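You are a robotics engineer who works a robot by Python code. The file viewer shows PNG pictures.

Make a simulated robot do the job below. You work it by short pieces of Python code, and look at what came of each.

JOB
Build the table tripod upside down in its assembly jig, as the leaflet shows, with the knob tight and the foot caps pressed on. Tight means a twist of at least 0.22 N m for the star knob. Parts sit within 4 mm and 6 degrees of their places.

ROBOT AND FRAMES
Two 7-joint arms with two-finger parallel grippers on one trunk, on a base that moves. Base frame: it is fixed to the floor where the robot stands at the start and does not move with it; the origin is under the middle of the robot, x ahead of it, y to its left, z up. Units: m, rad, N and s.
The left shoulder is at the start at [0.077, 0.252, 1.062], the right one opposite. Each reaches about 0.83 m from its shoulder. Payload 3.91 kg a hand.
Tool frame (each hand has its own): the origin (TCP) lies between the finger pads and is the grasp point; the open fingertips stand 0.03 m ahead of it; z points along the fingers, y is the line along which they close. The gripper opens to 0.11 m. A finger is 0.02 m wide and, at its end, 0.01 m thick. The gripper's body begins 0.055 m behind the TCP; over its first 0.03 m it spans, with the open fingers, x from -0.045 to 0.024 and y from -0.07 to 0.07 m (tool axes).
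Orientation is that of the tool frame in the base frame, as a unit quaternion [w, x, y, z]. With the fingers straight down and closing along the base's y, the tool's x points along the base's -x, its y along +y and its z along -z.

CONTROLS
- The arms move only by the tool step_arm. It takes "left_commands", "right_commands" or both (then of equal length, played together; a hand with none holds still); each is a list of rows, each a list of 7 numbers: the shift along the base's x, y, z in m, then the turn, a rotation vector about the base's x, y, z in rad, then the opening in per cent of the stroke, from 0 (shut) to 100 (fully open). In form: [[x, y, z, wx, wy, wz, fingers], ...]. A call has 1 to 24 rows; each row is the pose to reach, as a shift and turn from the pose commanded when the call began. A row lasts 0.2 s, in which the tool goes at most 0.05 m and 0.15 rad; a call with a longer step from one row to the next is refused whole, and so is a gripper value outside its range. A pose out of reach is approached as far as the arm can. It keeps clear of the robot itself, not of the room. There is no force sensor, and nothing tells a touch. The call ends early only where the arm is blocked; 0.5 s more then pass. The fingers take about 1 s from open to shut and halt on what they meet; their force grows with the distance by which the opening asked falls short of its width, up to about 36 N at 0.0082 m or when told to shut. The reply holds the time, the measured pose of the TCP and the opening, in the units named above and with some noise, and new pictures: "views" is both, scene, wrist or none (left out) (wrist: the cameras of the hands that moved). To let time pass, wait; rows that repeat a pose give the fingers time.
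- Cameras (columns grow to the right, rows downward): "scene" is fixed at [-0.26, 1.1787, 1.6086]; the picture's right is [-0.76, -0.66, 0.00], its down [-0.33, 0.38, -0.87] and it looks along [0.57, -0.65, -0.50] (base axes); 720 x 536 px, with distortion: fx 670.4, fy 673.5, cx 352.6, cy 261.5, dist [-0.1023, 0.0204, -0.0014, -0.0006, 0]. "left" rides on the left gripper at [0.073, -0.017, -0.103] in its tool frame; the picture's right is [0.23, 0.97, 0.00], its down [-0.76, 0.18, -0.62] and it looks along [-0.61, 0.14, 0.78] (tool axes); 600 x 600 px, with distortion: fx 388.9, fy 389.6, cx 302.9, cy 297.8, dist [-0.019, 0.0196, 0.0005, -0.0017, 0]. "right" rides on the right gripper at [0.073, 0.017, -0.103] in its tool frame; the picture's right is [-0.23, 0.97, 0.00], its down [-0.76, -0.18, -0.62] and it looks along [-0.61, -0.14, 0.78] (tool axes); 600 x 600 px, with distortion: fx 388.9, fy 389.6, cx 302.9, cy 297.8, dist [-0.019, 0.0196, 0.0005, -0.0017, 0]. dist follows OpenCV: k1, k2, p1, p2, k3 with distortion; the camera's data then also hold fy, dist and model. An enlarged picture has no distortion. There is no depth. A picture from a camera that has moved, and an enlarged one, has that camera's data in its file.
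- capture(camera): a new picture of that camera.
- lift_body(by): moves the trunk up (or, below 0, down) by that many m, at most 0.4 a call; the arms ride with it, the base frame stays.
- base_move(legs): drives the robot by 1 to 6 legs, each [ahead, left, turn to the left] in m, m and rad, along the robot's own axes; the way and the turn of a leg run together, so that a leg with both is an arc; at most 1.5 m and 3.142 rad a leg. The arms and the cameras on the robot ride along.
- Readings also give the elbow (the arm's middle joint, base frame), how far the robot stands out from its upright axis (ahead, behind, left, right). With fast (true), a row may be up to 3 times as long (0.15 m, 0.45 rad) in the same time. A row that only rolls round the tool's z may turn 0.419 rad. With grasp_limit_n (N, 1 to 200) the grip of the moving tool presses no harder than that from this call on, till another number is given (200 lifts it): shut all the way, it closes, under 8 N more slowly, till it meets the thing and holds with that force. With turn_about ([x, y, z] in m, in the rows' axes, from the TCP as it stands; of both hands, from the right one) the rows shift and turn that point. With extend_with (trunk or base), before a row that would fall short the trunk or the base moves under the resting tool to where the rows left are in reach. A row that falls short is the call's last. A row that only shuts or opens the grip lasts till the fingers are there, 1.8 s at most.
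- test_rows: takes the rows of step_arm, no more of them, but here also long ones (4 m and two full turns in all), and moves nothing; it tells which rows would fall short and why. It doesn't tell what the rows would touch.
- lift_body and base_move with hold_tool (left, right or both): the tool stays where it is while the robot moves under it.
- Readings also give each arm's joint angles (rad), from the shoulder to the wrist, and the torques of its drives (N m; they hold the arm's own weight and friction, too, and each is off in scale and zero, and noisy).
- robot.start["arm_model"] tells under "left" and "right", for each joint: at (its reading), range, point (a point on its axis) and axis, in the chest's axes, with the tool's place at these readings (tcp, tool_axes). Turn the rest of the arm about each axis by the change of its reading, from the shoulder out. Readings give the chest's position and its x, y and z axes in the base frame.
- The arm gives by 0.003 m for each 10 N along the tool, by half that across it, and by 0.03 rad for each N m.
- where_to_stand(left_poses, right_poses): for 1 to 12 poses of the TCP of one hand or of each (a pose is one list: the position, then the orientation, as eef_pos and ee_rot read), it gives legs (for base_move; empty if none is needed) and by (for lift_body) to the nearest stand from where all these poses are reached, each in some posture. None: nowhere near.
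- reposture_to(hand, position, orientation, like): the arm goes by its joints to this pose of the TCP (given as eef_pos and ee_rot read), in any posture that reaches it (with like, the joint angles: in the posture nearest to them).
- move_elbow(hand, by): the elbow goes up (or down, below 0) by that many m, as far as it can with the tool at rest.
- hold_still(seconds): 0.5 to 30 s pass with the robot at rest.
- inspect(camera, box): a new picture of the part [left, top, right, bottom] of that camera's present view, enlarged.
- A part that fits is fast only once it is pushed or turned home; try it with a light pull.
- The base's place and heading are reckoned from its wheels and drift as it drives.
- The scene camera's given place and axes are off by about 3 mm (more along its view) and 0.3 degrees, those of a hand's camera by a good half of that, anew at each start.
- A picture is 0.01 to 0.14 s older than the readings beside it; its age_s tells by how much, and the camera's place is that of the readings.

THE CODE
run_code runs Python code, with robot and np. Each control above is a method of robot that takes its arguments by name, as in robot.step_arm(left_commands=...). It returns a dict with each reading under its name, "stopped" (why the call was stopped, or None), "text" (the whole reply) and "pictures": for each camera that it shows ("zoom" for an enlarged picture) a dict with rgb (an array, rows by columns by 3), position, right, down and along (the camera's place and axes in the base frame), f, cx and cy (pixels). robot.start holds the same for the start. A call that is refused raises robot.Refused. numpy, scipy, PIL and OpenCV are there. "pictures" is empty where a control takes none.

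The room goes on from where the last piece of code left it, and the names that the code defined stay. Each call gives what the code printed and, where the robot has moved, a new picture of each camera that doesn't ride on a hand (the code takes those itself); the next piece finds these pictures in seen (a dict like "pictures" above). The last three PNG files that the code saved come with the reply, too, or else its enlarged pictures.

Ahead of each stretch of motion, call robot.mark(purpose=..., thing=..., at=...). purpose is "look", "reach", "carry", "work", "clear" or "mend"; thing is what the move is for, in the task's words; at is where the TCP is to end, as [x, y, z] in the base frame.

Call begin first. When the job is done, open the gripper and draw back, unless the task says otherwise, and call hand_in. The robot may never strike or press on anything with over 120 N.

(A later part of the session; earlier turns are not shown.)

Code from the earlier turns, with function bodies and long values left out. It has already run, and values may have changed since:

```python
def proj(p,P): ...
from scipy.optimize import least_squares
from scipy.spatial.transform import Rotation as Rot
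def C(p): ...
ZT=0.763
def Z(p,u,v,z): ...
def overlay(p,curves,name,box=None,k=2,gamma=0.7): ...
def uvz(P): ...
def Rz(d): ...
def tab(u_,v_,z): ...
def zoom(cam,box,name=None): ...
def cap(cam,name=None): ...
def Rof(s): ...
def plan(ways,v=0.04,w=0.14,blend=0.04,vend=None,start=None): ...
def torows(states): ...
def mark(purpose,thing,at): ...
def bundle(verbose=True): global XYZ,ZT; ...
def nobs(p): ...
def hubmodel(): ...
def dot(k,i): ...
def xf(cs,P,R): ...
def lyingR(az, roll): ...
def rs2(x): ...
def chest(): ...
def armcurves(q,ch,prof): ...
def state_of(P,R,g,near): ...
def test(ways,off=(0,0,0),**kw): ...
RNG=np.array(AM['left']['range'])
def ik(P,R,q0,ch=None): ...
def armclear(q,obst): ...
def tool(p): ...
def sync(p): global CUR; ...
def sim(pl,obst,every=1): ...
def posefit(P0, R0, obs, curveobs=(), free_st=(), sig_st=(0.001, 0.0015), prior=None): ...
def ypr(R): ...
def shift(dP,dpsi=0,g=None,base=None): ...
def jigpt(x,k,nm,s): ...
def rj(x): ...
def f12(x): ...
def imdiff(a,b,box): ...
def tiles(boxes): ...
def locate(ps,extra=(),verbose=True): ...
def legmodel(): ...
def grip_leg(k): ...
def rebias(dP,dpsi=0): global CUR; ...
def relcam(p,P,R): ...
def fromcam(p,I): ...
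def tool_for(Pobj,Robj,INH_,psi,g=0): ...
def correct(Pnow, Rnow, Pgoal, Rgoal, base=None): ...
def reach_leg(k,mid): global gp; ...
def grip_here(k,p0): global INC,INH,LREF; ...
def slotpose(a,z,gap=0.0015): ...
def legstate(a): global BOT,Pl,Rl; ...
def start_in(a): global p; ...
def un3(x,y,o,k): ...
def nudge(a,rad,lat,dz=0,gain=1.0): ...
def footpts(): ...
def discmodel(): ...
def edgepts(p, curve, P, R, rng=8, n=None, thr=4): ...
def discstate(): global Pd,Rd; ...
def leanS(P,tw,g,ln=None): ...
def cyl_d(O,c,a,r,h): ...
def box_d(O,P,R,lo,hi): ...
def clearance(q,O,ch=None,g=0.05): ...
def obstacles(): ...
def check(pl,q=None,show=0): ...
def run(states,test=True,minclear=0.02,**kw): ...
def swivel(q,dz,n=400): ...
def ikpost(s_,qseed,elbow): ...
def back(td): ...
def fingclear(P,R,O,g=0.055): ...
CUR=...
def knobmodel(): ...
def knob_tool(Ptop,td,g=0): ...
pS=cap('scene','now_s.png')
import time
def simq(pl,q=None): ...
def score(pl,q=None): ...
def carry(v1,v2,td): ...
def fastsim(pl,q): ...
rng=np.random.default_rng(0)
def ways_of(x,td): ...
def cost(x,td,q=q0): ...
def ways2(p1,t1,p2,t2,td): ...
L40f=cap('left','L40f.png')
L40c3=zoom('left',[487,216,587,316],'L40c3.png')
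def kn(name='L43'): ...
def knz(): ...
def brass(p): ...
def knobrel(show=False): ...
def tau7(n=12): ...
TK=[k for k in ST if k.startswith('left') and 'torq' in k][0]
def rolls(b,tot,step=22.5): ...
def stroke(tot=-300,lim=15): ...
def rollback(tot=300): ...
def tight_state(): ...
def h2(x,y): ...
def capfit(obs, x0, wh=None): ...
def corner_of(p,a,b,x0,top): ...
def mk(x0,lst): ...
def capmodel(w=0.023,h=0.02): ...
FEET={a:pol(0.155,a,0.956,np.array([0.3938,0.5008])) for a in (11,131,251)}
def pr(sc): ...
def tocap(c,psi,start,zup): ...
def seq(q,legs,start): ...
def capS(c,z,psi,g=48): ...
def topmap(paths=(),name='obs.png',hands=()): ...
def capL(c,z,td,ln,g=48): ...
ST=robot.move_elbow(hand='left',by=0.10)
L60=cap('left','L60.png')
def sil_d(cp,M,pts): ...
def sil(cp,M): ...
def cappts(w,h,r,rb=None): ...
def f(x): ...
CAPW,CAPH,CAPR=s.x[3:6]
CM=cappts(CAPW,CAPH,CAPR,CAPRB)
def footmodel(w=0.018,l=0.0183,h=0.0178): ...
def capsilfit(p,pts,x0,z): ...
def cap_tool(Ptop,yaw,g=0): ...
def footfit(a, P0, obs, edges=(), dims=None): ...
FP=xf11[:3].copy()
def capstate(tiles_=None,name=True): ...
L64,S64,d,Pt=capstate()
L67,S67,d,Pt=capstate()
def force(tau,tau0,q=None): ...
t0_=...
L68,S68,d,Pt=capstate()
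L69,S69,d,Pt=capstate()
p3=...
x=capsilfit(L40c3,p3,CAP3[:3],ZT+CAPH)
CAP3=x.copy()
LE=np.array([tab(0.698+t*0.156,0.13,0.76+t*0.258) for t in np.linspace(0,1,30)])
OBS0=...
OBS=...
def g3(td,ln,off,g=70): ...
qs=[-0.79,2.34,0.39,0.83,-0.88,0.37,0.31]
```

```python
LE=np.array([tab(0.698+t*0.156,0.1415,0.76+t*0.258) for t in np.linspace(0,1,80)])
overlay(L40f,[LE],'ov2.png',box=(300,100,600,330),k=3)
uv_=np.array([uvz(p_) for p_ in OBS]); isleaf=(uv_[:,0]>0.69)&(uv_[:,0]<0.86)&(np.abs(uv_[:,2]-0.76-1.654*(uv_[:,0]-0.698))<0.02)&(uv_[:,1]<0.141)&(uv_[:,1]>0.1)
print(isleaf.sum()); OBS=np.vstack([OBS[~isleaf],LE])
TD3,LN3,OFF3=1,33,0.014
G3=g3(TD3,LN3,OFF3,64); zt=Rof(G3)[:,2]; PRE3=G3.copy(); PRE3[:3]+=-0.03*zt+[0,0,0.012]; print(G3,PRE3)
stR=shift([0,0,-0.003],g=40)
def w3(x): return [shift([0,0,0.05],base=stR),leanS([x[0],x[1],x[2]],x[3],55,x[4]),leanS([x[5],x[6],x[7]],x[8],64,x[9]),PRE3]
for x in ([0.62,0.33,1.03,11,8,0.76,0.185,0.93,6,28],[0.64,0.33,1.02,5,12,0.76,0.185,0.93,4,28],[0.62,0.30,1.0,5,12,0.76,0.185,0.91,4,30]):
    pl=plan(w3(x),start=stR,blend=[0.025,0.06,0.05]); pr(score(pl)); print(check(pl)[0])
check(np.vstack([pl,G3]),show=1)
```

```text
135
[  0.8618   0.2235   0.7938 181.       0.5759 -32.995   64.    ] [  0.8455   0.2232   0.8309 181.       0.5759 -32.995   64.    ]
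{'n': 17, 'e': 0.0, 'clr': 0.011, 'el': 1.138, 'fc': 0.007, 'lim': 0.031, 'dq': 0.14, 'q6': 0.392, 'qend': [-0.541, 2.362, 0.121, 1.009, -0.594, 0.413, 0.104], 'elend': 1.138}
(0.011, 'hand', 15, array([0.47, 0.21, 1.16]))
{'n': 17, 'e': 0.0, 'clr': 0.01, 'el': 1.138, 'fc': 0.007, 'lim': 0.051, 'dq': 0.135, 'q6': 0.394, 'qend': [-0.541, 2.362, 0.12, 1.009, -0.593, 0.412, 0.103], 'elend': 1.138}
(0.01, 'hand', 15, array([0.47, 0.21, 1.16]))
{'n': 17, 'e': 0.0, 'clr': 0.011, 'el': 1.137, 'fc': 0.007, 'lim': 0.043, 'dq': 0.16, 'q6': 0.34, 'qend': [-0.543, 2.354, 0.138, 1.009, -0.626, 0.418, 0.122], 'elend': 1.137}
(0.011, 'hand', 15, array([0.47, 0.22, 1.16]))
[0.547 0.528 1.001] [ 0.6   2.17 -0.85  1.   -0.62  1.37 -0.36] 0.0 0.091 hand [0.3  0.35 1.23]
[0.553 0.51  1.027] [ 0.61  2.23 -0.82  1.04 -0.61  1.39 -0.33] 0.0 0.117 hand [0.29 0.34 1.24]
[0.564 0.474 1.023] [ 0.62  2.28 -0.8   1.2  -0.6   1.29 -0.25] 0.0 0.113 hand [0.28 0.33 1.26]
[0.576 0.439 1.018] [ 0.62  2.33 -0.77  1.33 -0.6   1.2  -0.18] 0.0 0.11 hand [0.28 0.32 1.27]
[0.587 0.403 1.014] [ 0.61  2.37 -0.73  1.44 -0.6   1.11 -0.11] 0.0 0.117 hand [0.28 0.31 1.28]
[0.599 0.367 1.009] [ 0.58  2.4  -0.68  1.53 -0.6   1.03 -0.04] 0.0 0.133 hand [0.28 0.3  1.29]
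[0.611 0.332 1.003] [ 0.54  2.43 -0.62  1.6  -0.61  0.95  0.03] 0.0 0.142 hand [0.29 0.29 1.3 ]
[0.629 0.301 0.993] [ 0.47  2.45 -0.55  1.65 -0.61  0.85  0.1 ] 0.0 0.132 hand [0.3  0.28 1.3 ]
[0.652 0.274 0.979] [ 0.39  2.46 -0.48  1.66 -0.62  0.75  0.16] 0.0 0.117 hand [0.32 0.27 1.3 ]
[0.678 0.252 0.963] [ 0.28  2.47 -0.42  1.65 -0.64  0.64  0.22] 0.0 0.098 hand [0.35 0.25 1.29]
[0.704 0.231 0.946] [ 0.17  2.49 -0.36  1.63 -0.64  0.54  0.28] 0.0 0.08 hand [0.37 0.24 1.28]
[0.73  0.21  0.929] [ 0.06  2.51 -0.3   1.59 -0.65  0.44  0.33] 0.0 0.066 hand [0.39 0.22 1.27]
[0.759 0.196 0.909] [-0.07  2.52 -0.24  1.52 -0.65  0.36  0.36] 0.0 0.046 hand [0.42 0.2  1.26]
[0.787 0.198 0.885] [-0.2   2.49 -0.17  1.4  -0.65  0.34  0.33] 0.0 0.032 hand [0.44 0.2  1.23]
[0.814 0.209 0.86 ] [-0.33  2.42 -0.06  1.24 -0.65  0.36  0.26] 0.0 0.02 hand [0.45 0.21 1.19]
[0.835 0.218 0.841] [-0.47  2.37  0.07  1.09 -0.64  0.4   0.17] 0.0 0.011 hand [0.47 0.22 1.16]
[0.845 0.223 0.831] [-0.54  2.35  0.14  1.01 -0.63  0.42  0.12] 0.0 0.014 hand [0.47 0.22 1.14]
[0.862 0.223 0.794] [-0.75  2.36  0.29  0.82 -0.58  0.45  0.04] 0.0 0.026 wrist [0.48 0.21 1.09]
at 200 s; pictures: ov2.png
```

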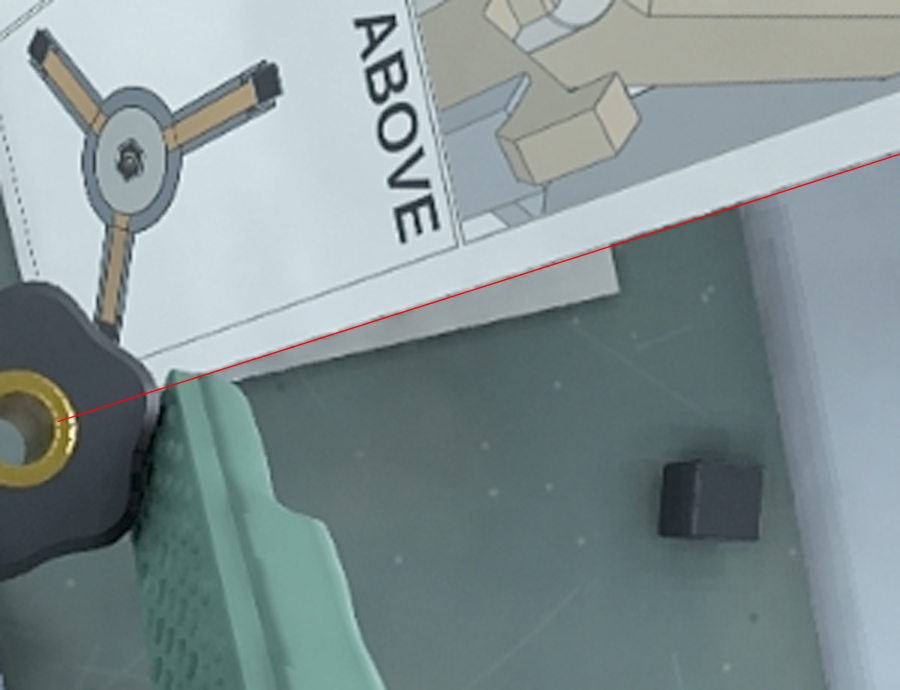

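```python
PRE3=G3.copy(); PRE3[:3]=[0.846,0.208,0.832]
x=[0.64,0.32,1.01,5,12,0.76,0.175,0.92,3,29]
pl3=plan(w3(x),start=stR,blend=[0.025,0.06,0.05]); sc=score(pl3); pr(sc); print(check(pl3)[0])
mid=G3.copy(); mid[:3]=[0.857,0.2225,0.812]
plg=plan([mid,G3],start=PRE3,v=0.014,blend=0.012); print(check(plg,sc['qend'],show=1)[:2]); qg=check(plg,sc['qend'])[2]
def capL(c,z,td,ln,g=0): return leanS([c[0],c[1],z],td,g,ln)
Gc=G3.copy(); Gc[6]=0
for v1,v2,tdl in [([0.76,0.165,0.92,15],[0.62,0.25,1.0,70],131),([0.76,0.165,0.92,10],[0.64,0.28,1.0,55],131),([0.75,0.165,0.92,5],[0.64,0.30,1.0,50],131),([0.75,0.165,0.92,5],[0.64,0.30,1.0,20],41)]:
    w=[leanS([0.845,0.205,0.835],3,0,LN3),leanS(v1[:3],v1[3],0,LN3),leanS(v2[:3],v2[3],0,LN3),leanS([0.42,0.50,1.04],tdl-12,0,LN3),capL(FEET[131],1.02,tdl,LN3)]
    pl=plan(w,start=Gc,blend=[0.02,0.05,0.06,0.06]); pr(score(pl,qg)); print(check(pl,qg)[0])
```

```text
{'n': 17, 'e': 0.0, 'clr': 0.024, 'el': 1.142, 'fc': 0.007, 'lim': 0.034, 'dq': 0.143, 'q6': 0.365, 'qend': [-0.535, 2.394, 0.107, 1.03, -0.606, 0.401, 0.152], 'elend': 1.142}
(0.024, 'hand', 16, array([0.47, 0.21, 1.14]))
[0.849 0.211 0.827] [-0.56  2.39  0.13  1.   -0.6   0.41  0.13] 0.0 0.024 hand [0.47 0.21 1.14]
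[0.853 0.217 0.819] [-0.61  2.37  0.18  0.95 -0.59  0.42  0.1 ] 0.0 0.027 hand [0.48 0.21 1.12]
[0.857 0.222 0.809] [-0.67  2.36  0.22  0.89 -0.57  0.44  0.06] 0.0 0.029 wrist [0.48 0.21 1.11]
[0.861 0.223 0.798] [-0.72  2.36  0.26  0.84 -0.56  0.44  0.04] 0.0 0.027 wrist [0.48 0.21 1.1 ]
[0.862 0.223 0.794] [-0.75  2.36  0.27  0.82 -0.55  0.44  0.03] 0.0 0.027 wrist [0.48 0.21 1.09]
((0.024, 'hand', 0, array([0.47, 0.21, 1.14])), 0.0)
{'n': 26, 'e': 0.002, 'clr': 0.032, 'el': 1.118, 'fc': 0.028, 'lim': 0.0, 'dq': 0.374, 'q6': 0.307, 'qend': [1.004, 2.524, -1.423, 1.54, -1.212, 1.18, 1.8], 'elend': 1.29}
(0.032, 'hand', 1, array([0.47, 0.2 , 1.16]))
{'n': 25, 'e': 0.002, 'clr': 0.032, 'el': 1.119, 'fc': 0.028, 'lim': 0.0, 'dq': 0.289, 'q6': 0.303, 'qend': [0.998, 2.525, -1.424, 1.54, -1.207, 1.175, 1.798], 'elend': 1.291}
(0.032, 'hand', 1, array([0.47, 0.2 , 1.17]))
{'n': 26, 'e': 0.001, 'clr': 0.03, 'el': 1.119, 'fc': 0.028, 'lim': 0.0, 'dq': 0.296, 'q6': 0.261, 'qend': [0.997, 2.525, -1.425, 1.54, -1.205, 1.174, 1.797], 'elend': 1.291}
(0.03, 'hand', 1, array([0.47, 0.2 , 1.16]))
{'n': 23, 'e': 0.002, 'clr': 0.03, 'el': 1.02, 'fc': 0.028, 'lim': 0.0, 'dq': 0.239, 'q6': 0.26, 'qend': [2.329, 2.566, -1.125, 1.662, -1.779, 1.556, 0.118], 'elend': 1.02}
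(0.03, 'hand', 1, array([0.47, 0.2 , 1.16]))
at 200 s; pictures: none, as the robot has not moved
```

```python
mark('clear','foot cap',CUR[:3]+[0,0,0.05])
stR=shift([0,0,0],g=40)
pl3=plan(w3(x),start=stR,blend=[0.025,0.06,0.05]); print(check(pl3)[:2]); print(pl3[:3].round(3))
ok=run(np.array([stR]))
mark('reach','foot cap',G3[:3])
ok=ok and run(pl3)
L70f=cap('left','L70f.png')
S70=zoom('scene',[225,170,345,320],'S70.png')
```

```text
((0.024, 'hand', 16, array([0.47, 0.21, 1.14])), 0.0)
[[  0.547   0.528   1.004 191.618   0.037  -0.238  40.   ]
 [  0.555   0.511   1.031 191.069   0.121  -1.209  41.244]
 [  0.57    0.477   1.027 189.979   0.287  -3.139  43.715]]
t 200.5 meas [  0.5468   0.5264   0.9827 191.6186   0.0489  -0.4582   0.0443] err mm [-0.4 -1.8 -0.6] deg [ 0.    0.01 -0.22] 
 q [0.614, 2.154, -0.873, 1.028, -0.625, 1.325, -0.349] tau [3.13, 18.91, 5.34, -6.02, 0.19, -0.09, -0.17] elbow [0.2924, 0.3547, 1.2218] chest z 1.0693
t 204.4 meas [  0.8463   0.2092   0.8335 180.9911   0.7431 -32.9884   0.0703] err mm [0.3 1.2 1.5] deg [-0.01  0.17  0.01] 
 q [-0.557, 2.293, 0.305, 1.037, -0.946, 0.473, 0.328] tau [16.95, 5.61, 5.5, -4.89, -0.04, -0.81, -0.09] elbow [0.4653, 0.2343, 1.1286] chest z 1.0695
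at 204 s; pictures: scene, L70f.png, S70.png
```

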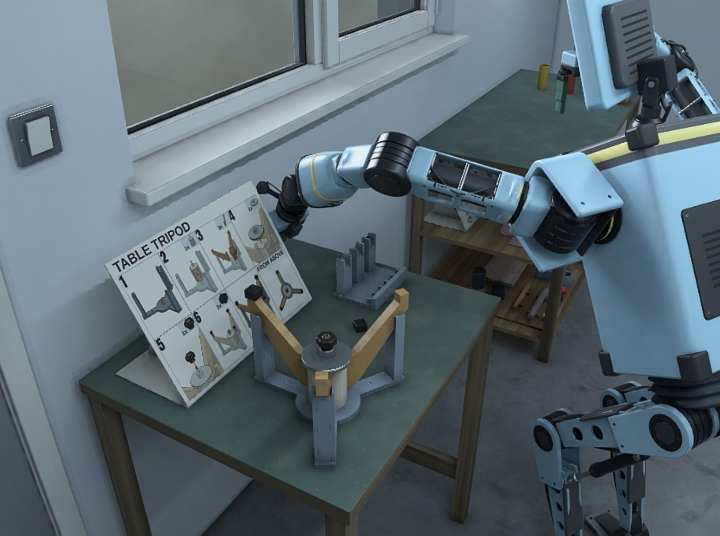

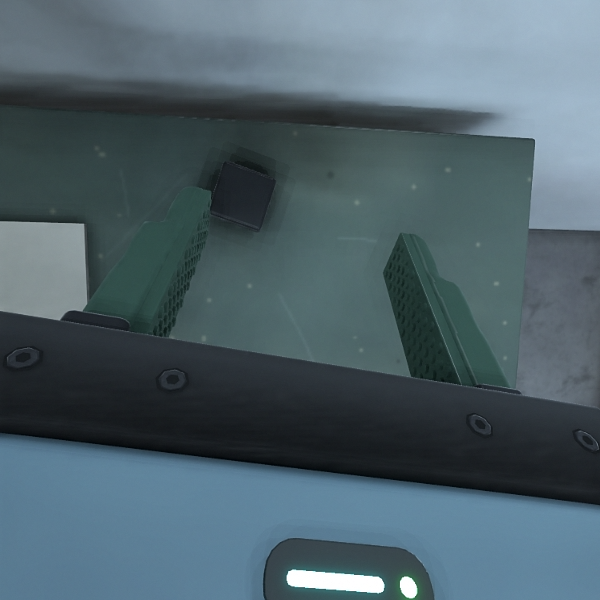

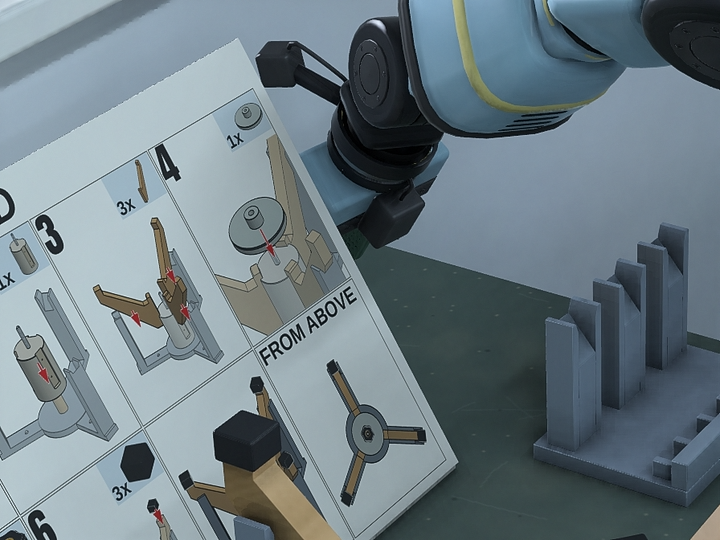

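```python
L70c=zoom('left',[193,145,293,245],'L70c.png')
overlay(L70c,[sil(C(L70c),CM@Rz(CAP3[2]).T+[*CAP3[:2],ZT+CAPH])],'ov.png',k=2,gamma=0.5)
print(state_of(*tool(L70c),0,181))
s_=cap('scene'); print('leaflet',imdiff(pS,s_,[110,230,230,380]))
```

```text
[  0.845    0.2098   0.8337 180.9074   0.5786 -33.0366   0.    ]
leaflet (0, 0, 1.0)
at 204 s; pictures: L70c.png, ov.png
```

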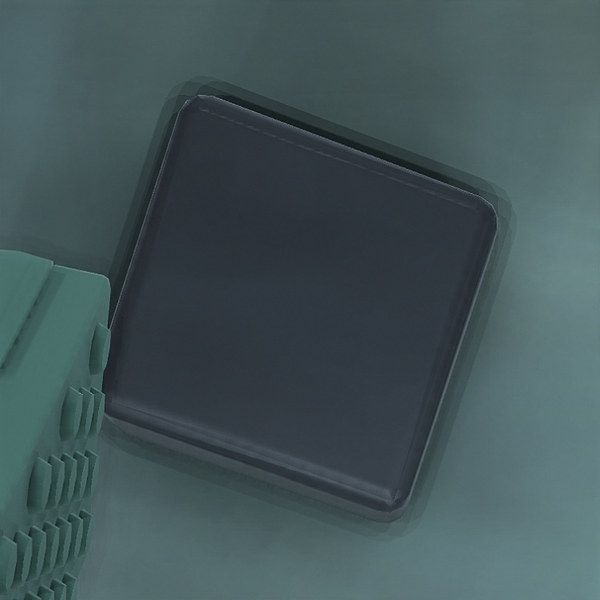

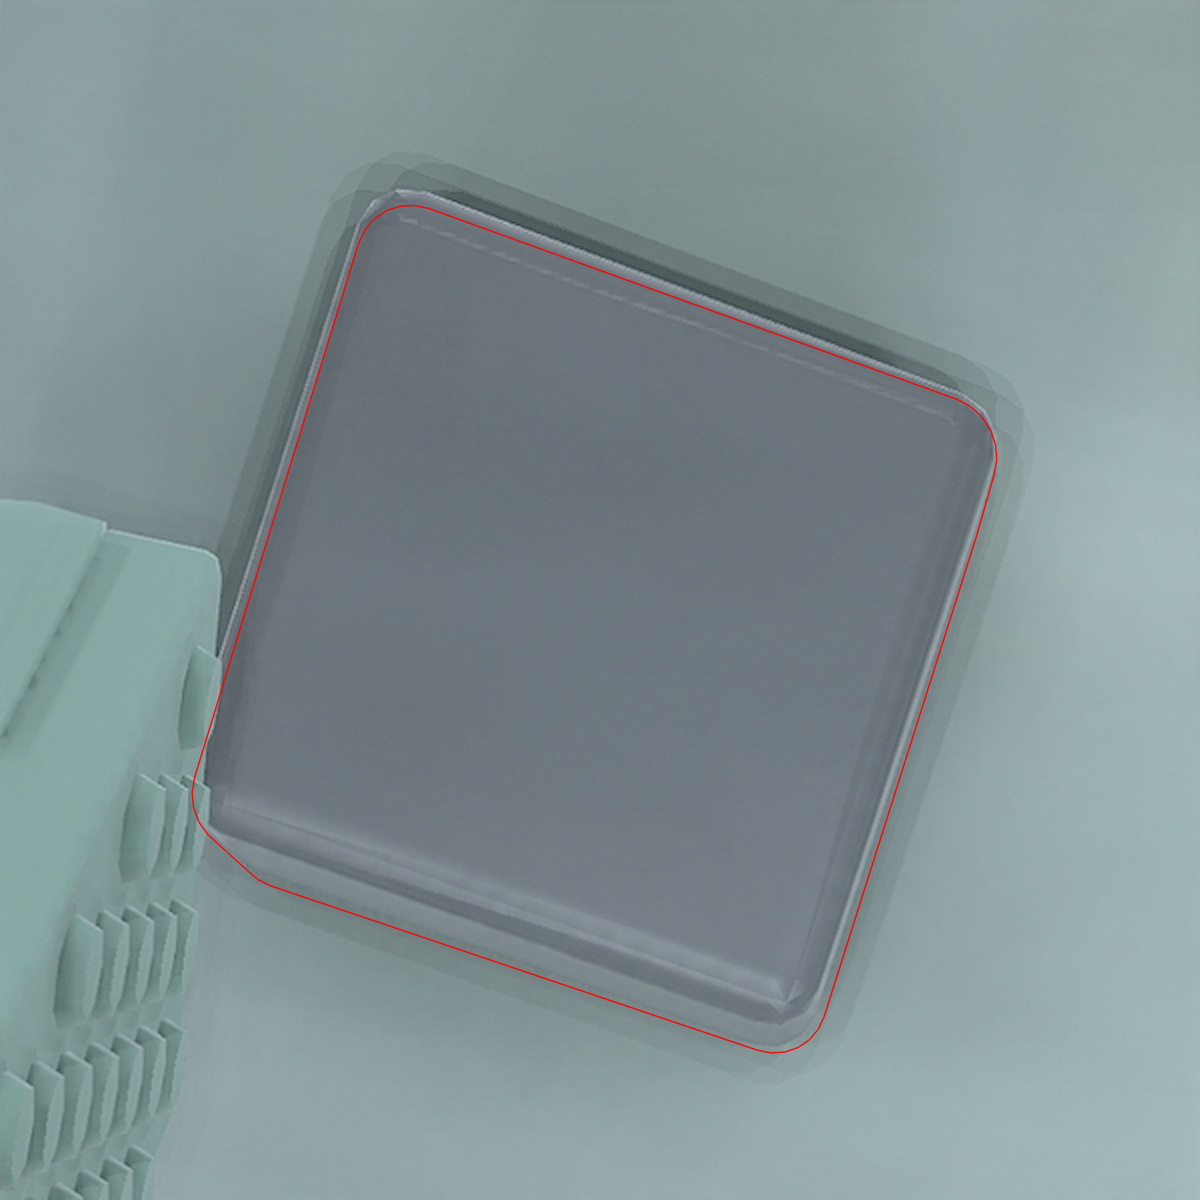

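```python
G3c=G3.copy(); G3c[:3]+=[0.001,-0.0005,0.0]
mid=G3c.copy(); mid[:3]=[0.858,0.222,0.812]
plg=plan([mid,G3c],v=0.014,blend=0.012); print(check(plg)[:2])
ok=run(plg)
L71=zoom('left',[170,130,400,360],'L71.png')
overlay(L71,[sil(C(L71),CM@Rz(CAP3[2]).T+[*CAP3[:2],ZT+CAPH])],'ov.png',k=1,gamma=0.5)
Pt,Rt=tool(L71); print(state_of(Pt,Rt,0,181)); print('cap centre in tool',(Rt.T@(np.array([*CAP3[:2],ZT+CAPH/2])-Pt)*1000).round(1))
```

```text
((0.024, 'hand', 0, array([0.47, 0.23, 1.12])), 0.0)
t 205.6 meas [  0.8634   0.2215   0.7936 180.9911   0.7431 -32.9884   0.0703] err mm [ 0.6 -1.5 -0.2] deg [-0.01  0.17  0.01] 
 q [-0.785, 2.302, 0.473, 0.819, -0.838, 0.496, 0.162] tau [17.58, 3.42, 4.57, -4.82, -0.06, -0.78, -0.07] elbow [0.4775, 0.2256, 1.0829] chest z 1.0694
[  0.8626   0.2227   0.795  180.9476   0.6707 -32.9988   0.    ]
cap centre in tool [ -4.8 -14.7  27.7]
at 206 s; pictures: scene, L71.png, ov.png
```

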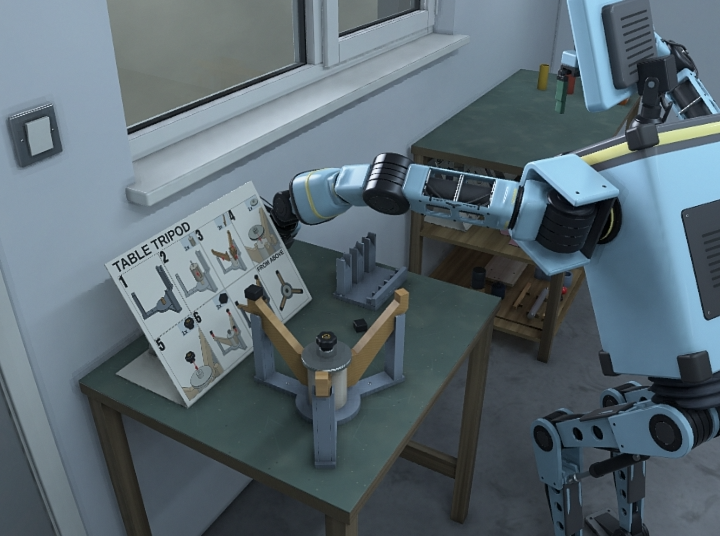

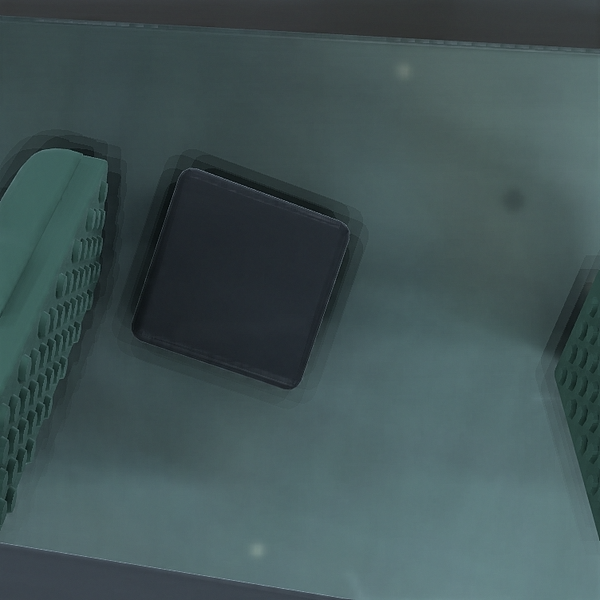

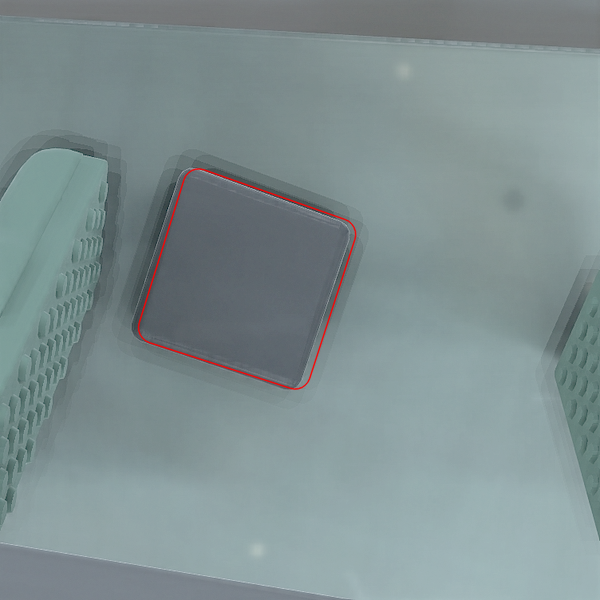

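```python
ok=run([shift([0,0,0],g=g_) for g_ in (42,0)],grasp_limit_n=200)
L72=zoom('left',[215,145,395,325],'L72.png')
s_=cap('scene'); print('leaflet',imdiff(pS,s_,[110,230,230,380]))
```

```text
t 206.6 meas [  0.8638   0.2219   0.7947 180.9911   0.7431 -32.9884   0.024 ] err mm [ 1.  -1.1  0.9] deg [-0.01  0.17  0.01] 
 q [-0.791, 2.302, 0.478, 0.81, -0.834, 0.499, 0.155] tau [17.75, 2.82, 5.22, -5.19, 0.06, -0.77, -0.14] elbow [0.4751, 0.2246, 1.0813] chest z 1.0694
leaflet (0, 0, 1.0)
at 207 s; pictures: scene, L72.png
```

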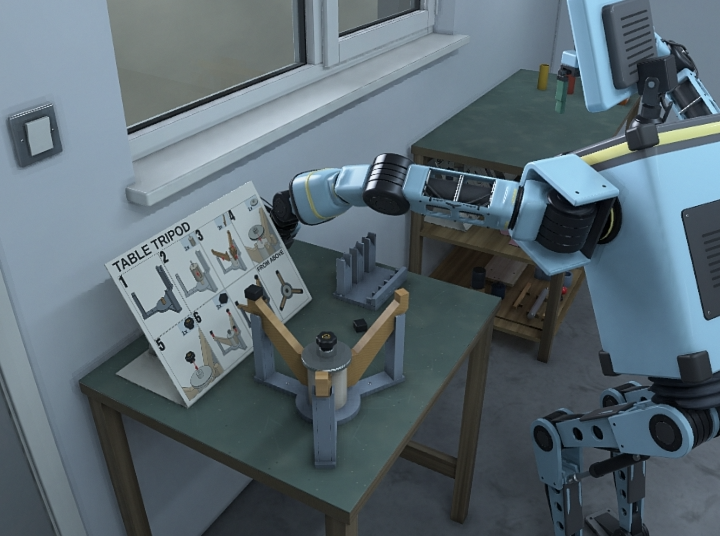

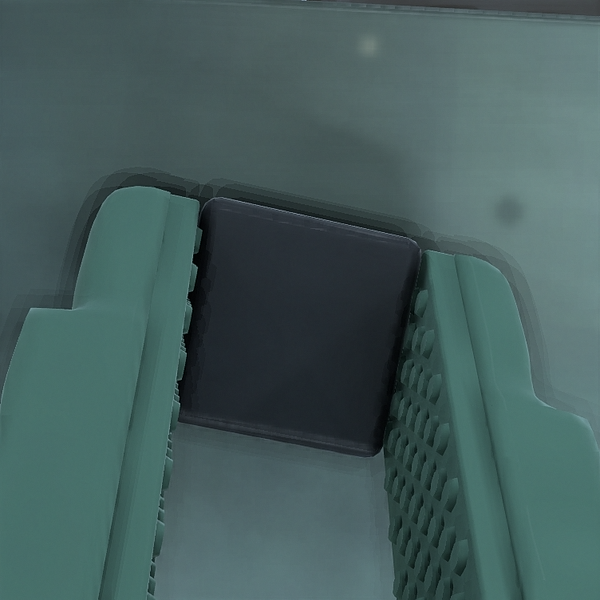

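```python
x=capsilfit(L72,[(220,197),(315,217),(410,239),(419,250),(400,360),(383,447),(372,457),(280,440),(190,424),(203,207)],[CAP3[0],CAP3[1]-0.014,1],ZT+CAPH)
Pc=np.array([x[0],x[1],ZT+CAPH]); Rc=Rz(x[2]); INC=relcam(L72,Pc,Rc); Pt,Rt=tool(L72); INH=(Rt.T@(Pc-Pt),Rt.T@Rc); print(INH[0],x[2])
overlay(L72,[sil(C(L72),CM@Rc.T+Pc)],'ov.png',k=1,gamma=0.5)
yaw0=x[2]; psi0=181
FEET[131]=np.array([0.2926,0.6178,0.9570]); FYL=131.9
ah=np.array([np.cos(np.radians(FYL)),np.sin(np.radians(FYL)),0])
END=cap_tool(FEET[131]-0.04*ah+[0,0,0.045],FYL); print(END)
q0=np.array(ST['left_joint angles'])
def wl(x): return [leanS([0.845,0.205,0.835],2,0,LN3),leanS([x[0],x[1],x[2]],x[3],0,x[4]),leanS([x[5],x[6],x[7]],x[8],0,x[9]),leanS([x[10],x[11],x[12]],x[13],0,LN3),END]
lo=np.array([0.72,0.15,0.89,-5,25, 0.58,0.24,0.98,30,25, 0.42,0.42,1.02,100]); hi=np.array([0.79,0.18,0.97,30,35, 0.68,0.34,1.06,90,38, 0.52,0.50,1.06,135])
def cost(x):
    pl=plan(wl(x),blend=[0.02,0.05,0.06,0.06]); Q,E,EL=fastsim(pl,q0)
    lim=np.minimum(Q-RNG[:,0],RNG[:,1]-Q).min(); dq=np.abs(np.diff(Q,axis=0)).max()
    return 30*max(0,1.17-EL[4:,2].min())+10*max(0,0.13-lim)+3*max(0,dq-0.15)+100*max(0,E.max()-0.002)+0.02*len(pl)
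t0=time.time(); res=[]
while time.time()-t0<45:
    x=lo+(hi-lo)*rng.random(14); res.append((cost(x),x))
res.sort(key=lambda r:r[0]); print(len(res))
for c,x in res[:5]: print(round(c,2),x.round(3).tolist()); pl=plan(wl(x),blend=[0.02,0.05,0.06,0.06]); pr(score(pl))
```

```text
[0.8739 0.2246 0.8377] [-0.2  0.1 -0.4 -1.3 -0.6  0.7  0.6 -1.8 -0.4 -0.6]
[ 0.0007 -0.0005  0.02  ] 0.8377007710410319
[  0.3274   0.5798   1.0184 312.007   24.5174  22.0927   0.    ]
438
2.58 [0.773, 0.153, 0.96, 28.857, 25.866, 0.645, 0.315, 1.031, 71.301, 25.752, 0.51, 0.459, 1.032, 105.257]
{'n': 23, 'e': 0.0, 'clr': 0.032, 'el': 1.107, 'fc': 0.039, 'lim': 0.0, 'dq': 0.203, 'q6': 0.478, 'qend': [0.808, 2.553, -1.352, 1.625, -1.073, 1.116, 1.879], 'elend': 1.313}
2.71 [0.764, 0.159, 0.94, 0.496, 29.146, 0.656, 0.308, 1.057, 39.488, 29.023, 0.5, 0.442, 1.043, 133.208]
{'n': 30, 'e': 0.0, 'clr': 0.029, 'el': 1.106, 'fc': 0.039, 'lim': 0.0, 'dq': 0.184, 'q6': 0.469, 'qend': [0.785, 2.557, -1.359, 1.625, -1.049, 1.097, 1.867], 'elend': 1.315}
2.77 [0.784, 0.152, 0.947, 14.597, 31.646, 0.637, 0.3, 1.057, 30.231, 30.77, 0.485, 0.468, 1.047, 128.223]
{'n': 29, 'e': 0.0, 'clr': 0.032, 'el': 1.107, 'fc': 0.039, 'lim': 0.0, 'dq': 0.188, 'q6': 0.467, 'qend': [0.781, 2.558, -1.36, 1.625, -1.045, 1.094, 1.865], 'elend': 1.315}
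2.8 [0.75, 0.18, 0.902, 2.079, 28.633, 0.635, 0.265, 1.002, 30.209, 25.129, 0.487, 0.479, 1.029, 126.685]
{'n': 27, 'e': 0.0, 'clr': 0.028, 'el': 1.107, 'fc': 0.039, 'lim': 0.0, 'dq': 0.201, 'q6': 0.452, 'qend': [0.736, 2.566, -1.375, 1.625, -0.997, 1.059, 1.841], 'elend': 1.319}
2.81 [0.764, 0.174, 0.943, 12.16, 30.198, 0.644, 0.275, 1.02, 44.643, 25.557, 0.497, 0.484, 1.052, 116.86]
{'n': 25, 'e': 0.0, 'clr': 0.029, 'el': 1.107, 'fc': 0.039, 'lim': 0.0, 'dq': 0.193, 'q6': 0.466, 'qend': [0.77, 2.56, -1.364, 1.625, -1.033, 1.085, 1.859], 'elend': 1.316}
at 207 s; pictures: ov.png
```

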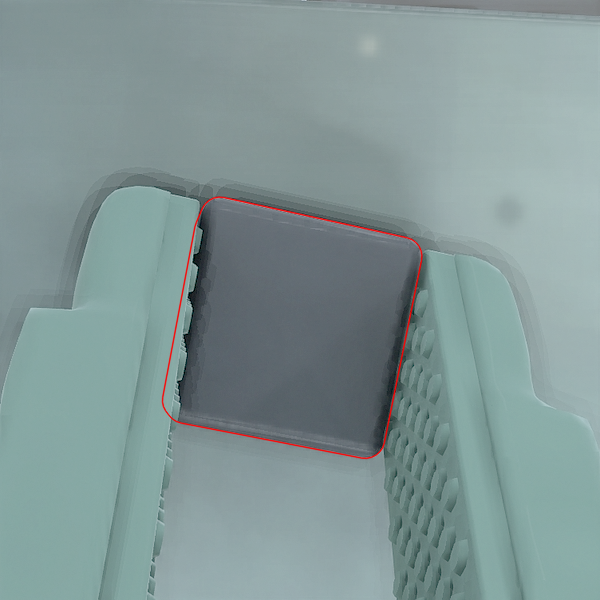

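```python
END=cap_tool(FEET[131]-0.035*ah+[0,0,0.04],FYL)
x=[0.77,0.16,0.93,12,32, 0.64,0.29,1.02,62,32, 0.49,0.45,1.035,112]
pl=plan(wl(x),blend=[0.02,0.05,0.06,0.06]); pr(score(pl)); check(pl,show=1)
print([round(float(fingclear(s_[:3],Rof(s_),OBS,0.026)),3) for s_ in pl])
idx=np.unique(np.round(np.linspace(0,len(pl)-1,24)).astype(int)); print(robot.test_rows(left_commands=torows(pl[idx]))['text'])
```

```text
{'n': 25, 'e': 0.0, 'clr': 0.031, 'el': 1.107, 'fc': 0.032, 'lim': 0.0, 'dq': 0.198, 'q6': 0.443, 'qend': [0.852, 2.538, -1.356, 1.623, -1.118, 1.134, 1.896], 'elend': 1.307}
[0.855 0.215 0.812] [-0.67  2.3   0.38  0.93 -0.89  0.48  0.26] 0.0 0.032 hand [0.47 0.22 1.11]
[0.837 0.201 0.844] [-0.48  2.33  0.22  1.11 -0.98  0.46  0.45] 0.0 0.031 hand [0.46 0.22 1.15]
[0.815 0.187 0.873] [-0.32  2.4   0.06  1.28 -1.04  0.44  0.65] 0.0 0.046 hand [0.45 0.22 1.19]
[0.792 0.174 0.902] [-0.18  2.47 -0.05  1.42 -1.06  0.44  0.81] 0.0 0.056 hand [0.44 0.2  1.23]
[0.766 0.171 0.931] [-0.06  2.55 -0.13  1.53 -1.05  0.48  0.94] 0.0 0.079 hand [0.42 0.19 1.26]
[0.745 0.185 0.947] [ 0.02  2.57 -0.18  1.59 -1.06  0.54  1.05] 0.0 0.094 hand [0.4  0.2  1.28]
[0.727 0.203 0.96 ] [ 0.08  2.57 -0.21  1.63 -1.08  0.61  1.16] 0.0 0.107 hand [0.39 0.2  1.29]
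[0.709 0.221 0.972] [ 0.15  2.57 -0.25  1.66 -1.1   0.68  1.26] 0.0 0.121 hand [0.37 0.21 1.3 ]
[0.691 0.239 0.985] [ 0.21  2.57 -0.28  1.7  -1.12  0.75  1.36] 0.0 0.134 hand [0.36 0.22 1.31]
[0.673 0.257 0.997] [ 0.27  2.57 -0.31  1.72 -1.15  0.82  1.47] 0.0 0.135 hand [0.34 0.22 1.31]
[0.654 0.276 1.009] [ 0.32  2.57 -0.35  1.75 -1.17  0.89  1.56] 0.0 0.137 hand [0.33 0.23 1.32]
[0.635 0.296 1.018] [ 0.38  2.57 -0.39  1.77 -1.17  0.94  1.63] 0.0 0.143 hand [0.32 0.24 1.32]
[0.614 0.317 1.022] [ 0.43  2.57 -0.45  1.78 -1.15  0.99  1.69] 0.0 0.155 hand [0.31 0.24 1.32]
[0.594 0.339 1.025] [ 0.47  2.57 -0.51  1.78 -1.13  1.03  1.73] 0.0 0.166 hand [0.3  0.25 1.33]
[0.573 0.362 1.027] [ 0.5   2.57 -0.57  1.77 -1.11  1.07  1.78] 0.0 0.175 hand [0.29 0.25 1.33]
[0.552 0.384 1.029] [ 0.53  2.57 -0.64  1.77 -1.09  1.1   1.82] 0.0 0.172 hand [0.28 0.26 1.33]
[0.531 0.406 1.031] [ 0.56  2.57 -0.7   1.75 -1.08  1.14  1.87] 0.0 0.16 hand [0.27 0.26 1.33]
[0.51  0.429 1.033] [ 0.58  2.57 -0.77  1.74 -1.08  1.17  1.92] 0.0 0.15 hand [0.27 0.27 1.33]
[0.482 0.455 1.032] [ 0.62  2.57 -0.85  1.73 -1.09  1.18  1.96] 0.0 0.133 hand [0.26 0.27 1.33]
[0.452 0.48  1.03 ] [ 0.67  2.57 -0.95  1.73 -1.1   1.18  1.97] 0.0 0.114 hand [0.24 0.28 1.32]
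[0.422 0.505 1.026] [ 0.72  2.57 -1.05  1.73 -1.1   1.17  1.96] 0.0 0.104 hand [0.23 0.29 1.32]
[0.391 0.53  1.022] [ 0.76  2.56 -1.15  1.71 -1.11  1.15  1.94] 0.0 0.111 hand [0.22 0.3  1.32]
[0.361 0.554 1.018] [ 0.8   2.55 -1.24  1.68 -1.12  1.14  1.92] 0.0 0.128 hand [0.2  0.3  1.31]
[0.336 0.574 1.015] [ 0.84  2.54 -1.32  1.64 -1.12  1.14  1.91] 0.0 0.128 hand [0.2  0.31 1.31]
[0.324 0.584 1.013] [ 0.85  2.54 -1.36  1.62 -1.12  1.13  1.9 ] 0.0 0.118 hand [0.19 0.31 1.31]
[0.048, 0.069, 0.08, 0.091, 0.088, 0.068, 0.056, 0.061, 0.07, 0.075, 0.089, 0.106, 0.123, 0.139, 0.136, 0.118, 0.095, 0.075, 0.064, 0.07, 0.093, 0.099, 0.065, 0.042, 0.032]
every row is in reach
at 207 s; pictures: scene
```

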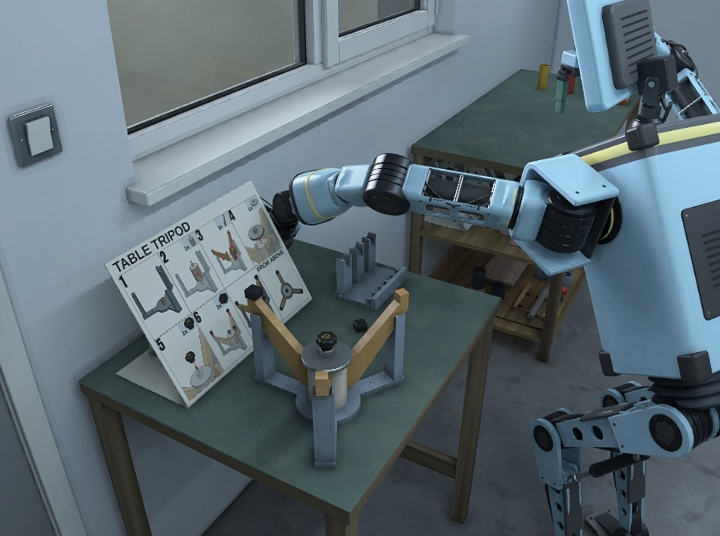

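```python
mark('carry','foot cap',cap_tool(FEET[131]+[0,0,0.006],FYL)[:3])
ok=run(pl[:11])
L73=zoom('left',[215,145,395,325],'L73.png'); w_,e_,qe=check(pl[11:]); print(imdiff(L72,L73,[190,190,420,460]),w_,e_,qe.round(2))
if ok and ST['left_gripper_width']>0.0232 and w_[0]>0.07 and ST['left_elbow'][2]>1.2:
    ok=run(pl[11:]); L74f=cap('left','L74f.png')
```

```text
t 209.3 meas [  0.6547   0.2773   1.0064 236.2483  25.8052 -16.7706   0.0238] err mm [ 0.5  1.4 -2.7] deg [-0.2   0.19 -0.07] 
 q [0.408, 2.302, -0.157, 1.747, -1.447, 1.162, 1.649] tau [8.92, 12.97, 7.6, -4.84, -0.34, -0.07, -0.17] elbow [0.3277, 0.2999, 1.2688] chest z 1.0695
(0, -2, 0.44) (0.104, 'hand', 9, array([0.2 , 0.33, 1.29])) 0.0 [ 1.07  2.49 -1.3   1.62 -1.32  1.32  1.97]
t 212.7 meas [  0.3231   0.5833   1.0157 311.9383  24.5823  22.3109   0.0238] err mm [-1.  -0.2  2.3] deg [-0.07  0.06  0.22] 
 q [1.159, 2.473, -1.272, 1.616, -1.391, 1.401, 1.979] tau [-4.09, 13.98, 6.94, -4.64, -0.4, 0.17, -0.04] elbow [0.1432, 0.3532, 1.2671] chest z 1.0693
at 213 s; pictures: scene, L73.png, L74f.png
```

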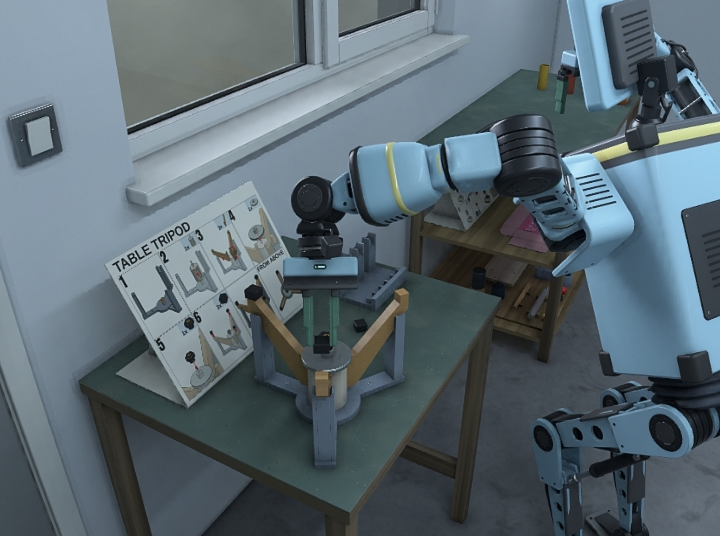

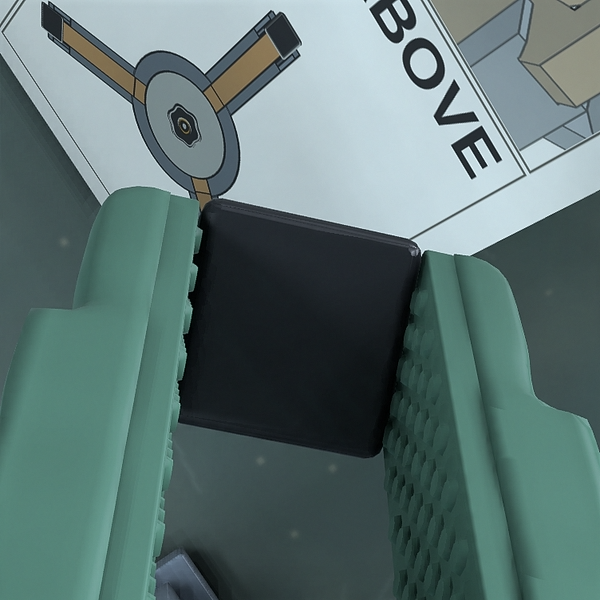

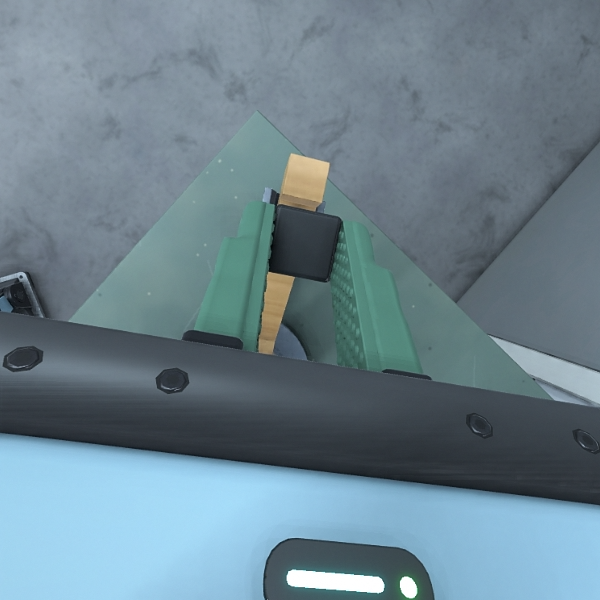

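```python
FT2=[[60,140,280,360],[150,90,350,290],[330,180,550,400],[60,230,220,390]]
tl=tiles(FT2); locate(tl)
L74z=zoom('left',[255,135,355,235],'L74z.png'); L74=zoom('left',[215,145,395,325])
uv=proj(C(pS),FEET[131]-0.015*ah+[0,0,0.015])[0]; S74=zoom('scene',[uv[0]-44,uv[1]-33,uv[0]+44,uv[1]+33])
Pc,Rc=fromcam(L74,INC); print(Pc,ypr(Rc))
fm=[c@Rz(FYL).T+FEET[131] for c in footmodel(0.0185,0.0185)]
overlay(L74,[sil(C(L74),CM@Rc.T+Pc)]+fm,'ov.png',k=1,gamma=0.6)
overlay(S74,[sil(C(S74),CM@Rc.T+Pc)]+fm,'ov2.png',k=2,gamma=0.6)
```

```text
located: n 9 + 0 rms 0.32 corr mm [-0.1  0.2 -0.3] sd [0.44 0.43 0.49] 
 tool [  0.322    0.5856   1.015  312.0235  24.6639  22.3219   0.    ] cmd [  0.3241   0.5836   1.0134 312.007   24.5174  22.0927   0.    ]
[0.3138 0.5938 0.9987] [131.93   0.22  -0.16]
at 213 s; pictures: L74z.png, ov.png, ov2.png
```

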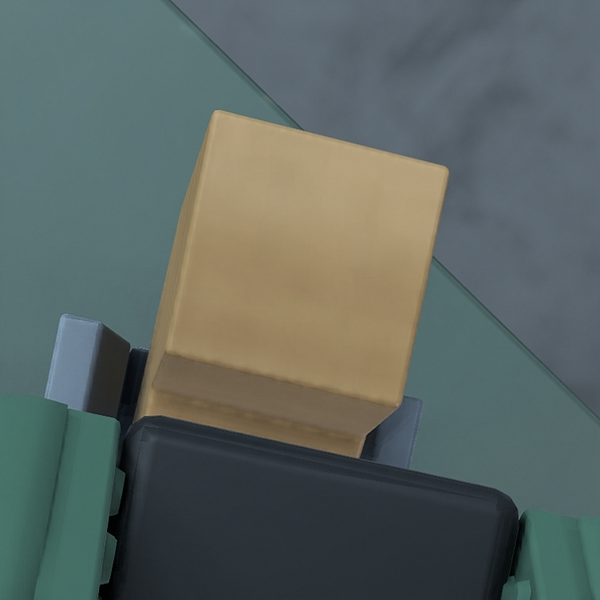

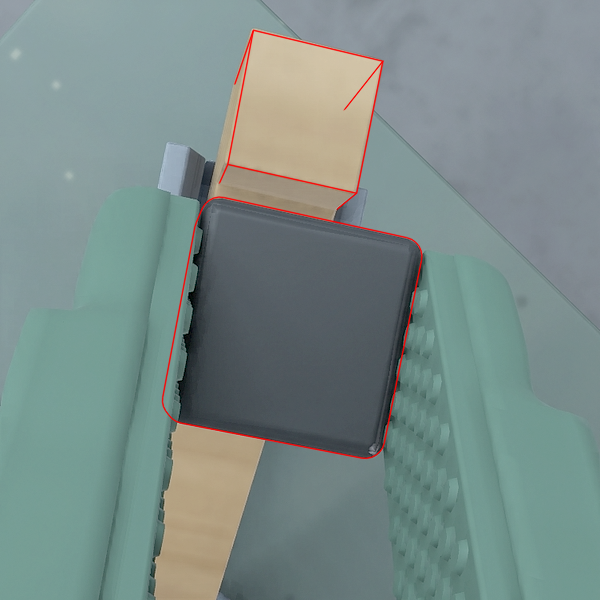

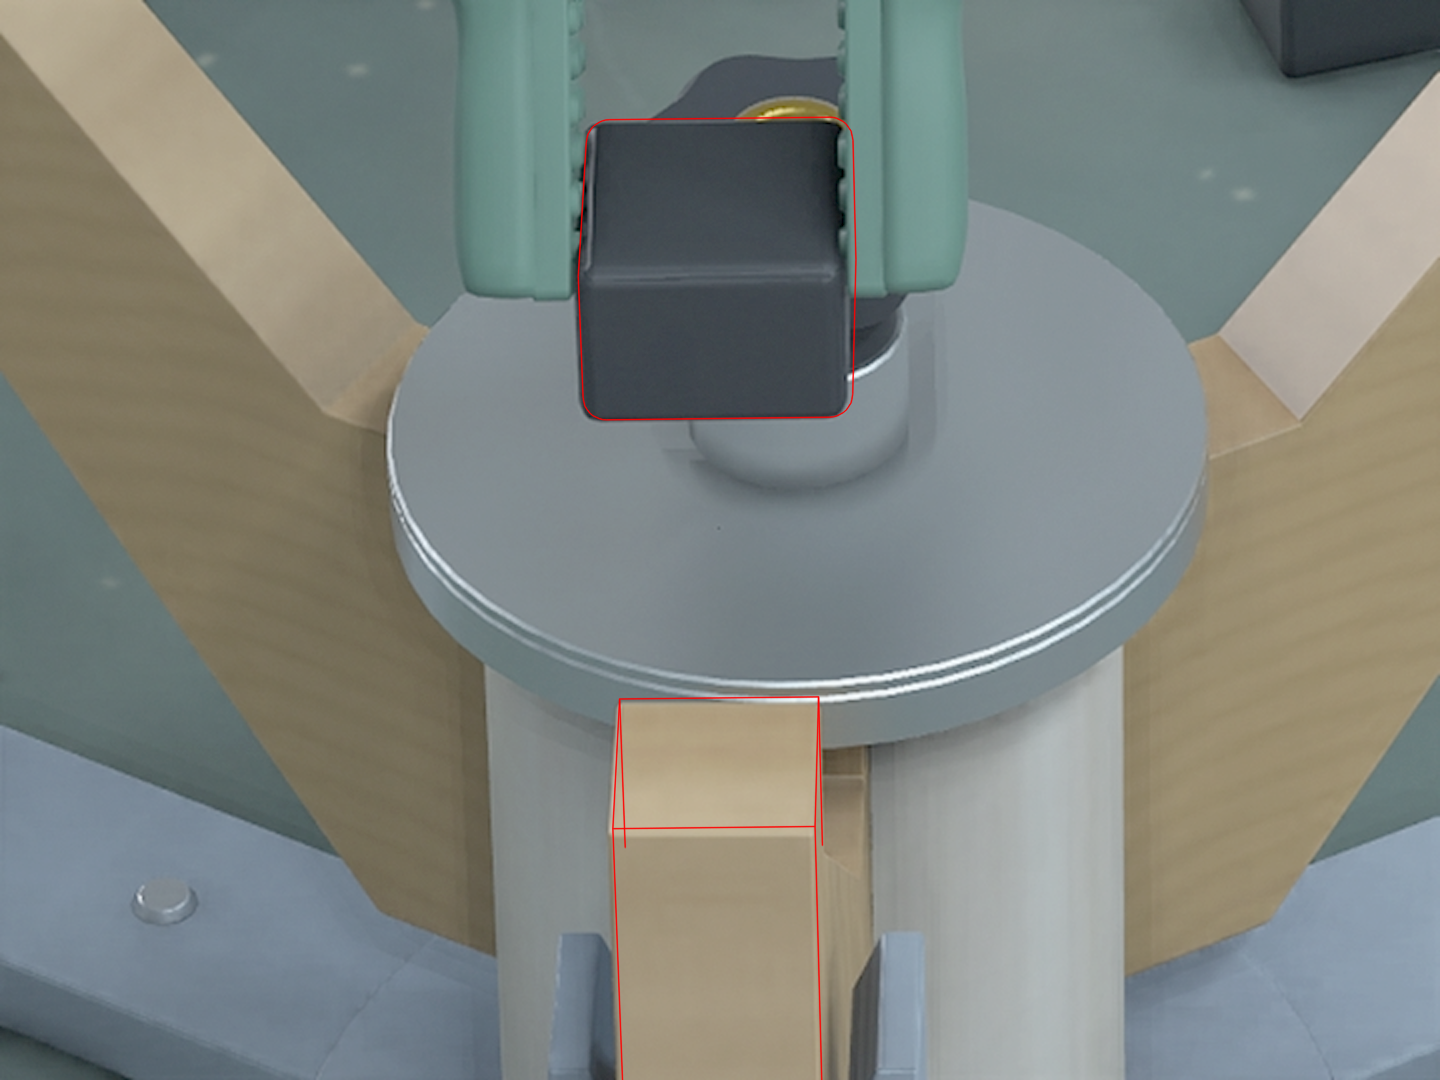

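```python
xf131=footfit(131.9,FEET[131],[(L74z,(1,1,0),214,108),(L74z,(1,-1,0),450,167),(L74z,(-1,-1,0),401,405),(L74z,(-1,1,0),166,351),
  (S74,(-1,-1,0),*h2(618,702)),(S74,(-1,1,0),*h2(821,700)),(S74,(1,-1,0),*h2(610,834)),(S74,(1,1,0),*h2(819,832))])
FP=xf131[:3].copy(); FYAW=xf131[3]
pl74=[(220,198.5),(315,218.5),(410,240),(419,251),(372,457.5),(280,440.5),(190,424.5),(203,208.5)]
ps74=[h2(*t) for t in [(610,122),(830,120),(578,270),(582,400),(600,419),(830,417),(849,400),(851,320)]]
def f(x):
    R=Rot.from_rotvec(np.radians(x[3:6])).as_matrix()@Rc; M=CM@R.T+Pc+x[:3]
    return np.r_[sil_d(C(L74),M,pl74)/0.7,sil_d(C(S74),M,ps74)/1.5,x[:3]/0.001,x[3:6]/1.0]
s=least_squares(f,np.zeros(6),x_scale=[.001]*3+[1]*3); print((s.x[:3]*1000).round(2),s.x[3:].round(2),s.fun.round(1))
Pc=Pc+s.x[:3]; Rc=Rot.from_rotvec(np.radians(s.x[3:6])).as_matrix()@Rc; INC=relcam(L74,Pc,Rc); print(ypr(Rc))
Pb=Pc-Rc[:,2]*CAPH; dd=FP+[0,0,0.0022]-Pb; print('move mm',(dd*1000).round(1))
dd=dd+[0.0002,-0.0002,0.0008]
via=shift([dd[0]*0.8,dd[1]*0.8,dd[2]*0.5]); goal=shift(dd,FYAW-ypr(Rc)[0])
pl=plan([via,goal],v=0.014,blend=0.01); print(len(pl),check(pl)[:2])
ok=run(pl); L75,S75,d,Pt=capstate(FT2)
```

```text
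[0.2924 0.6179 0.9566] [131.53  -0.27   0.02] [18.66 18.85 18.   33.  ] 
 [-0.2  0.2  0.1 -0.2  0.2  0.2 -0.1 -0.1  0.3  0.1  0.2  0.1  0.2 -0.1
 -0.8 -0.1 -0.3  0.  -0.2  0.1  0.2  0.   0. ]
[ 0.07  0.06 -0.46] [-0.64 -0.77 -0.01] [-0.4 -0.1 -0.3 -1.3  0.8 -2.3 -0.3 -0.4 -0.3 -0.3 -0.1 -0.2 -1.  -1.1
 -0.5 -0.6  0.1  0.1 -0.5 -0.6 -0.8 -0. ]
[131.93  -0.55   0.48]
move mm [-21.7  24.2 -21.3]
5 ((0.081, 'hand', 4, array([0.14, 0.36, 1.25])), 0.0)
t 214.1 meas [  0.3035   0.6091   0.9915 311.5134  24.7836  22.1831   0.0238] err mm [ 0.9  1.5 -1.4] deg [-0.1   0.27  0.09] 
 q [1.203, 2.456, -1.374, 1.587, -1.422, 1.328, 1.939] tau [-4.02, 13.68, 6.59, -4.43, -0.52, -0.04, -0.14] elbow [0.1321, 0.3613, 1.2516] chest z 1.0693
cap bottom - foot mm [ 1.5 -0.5  1. ] (rad,tan) [-1.4 -0.8] yaw err -0.1 tilt [-0.6   0.52] tool-cmd [-0.8  1.7 -0.4]
at 214 s; pictures: scene, ov.png, ov2.png
```

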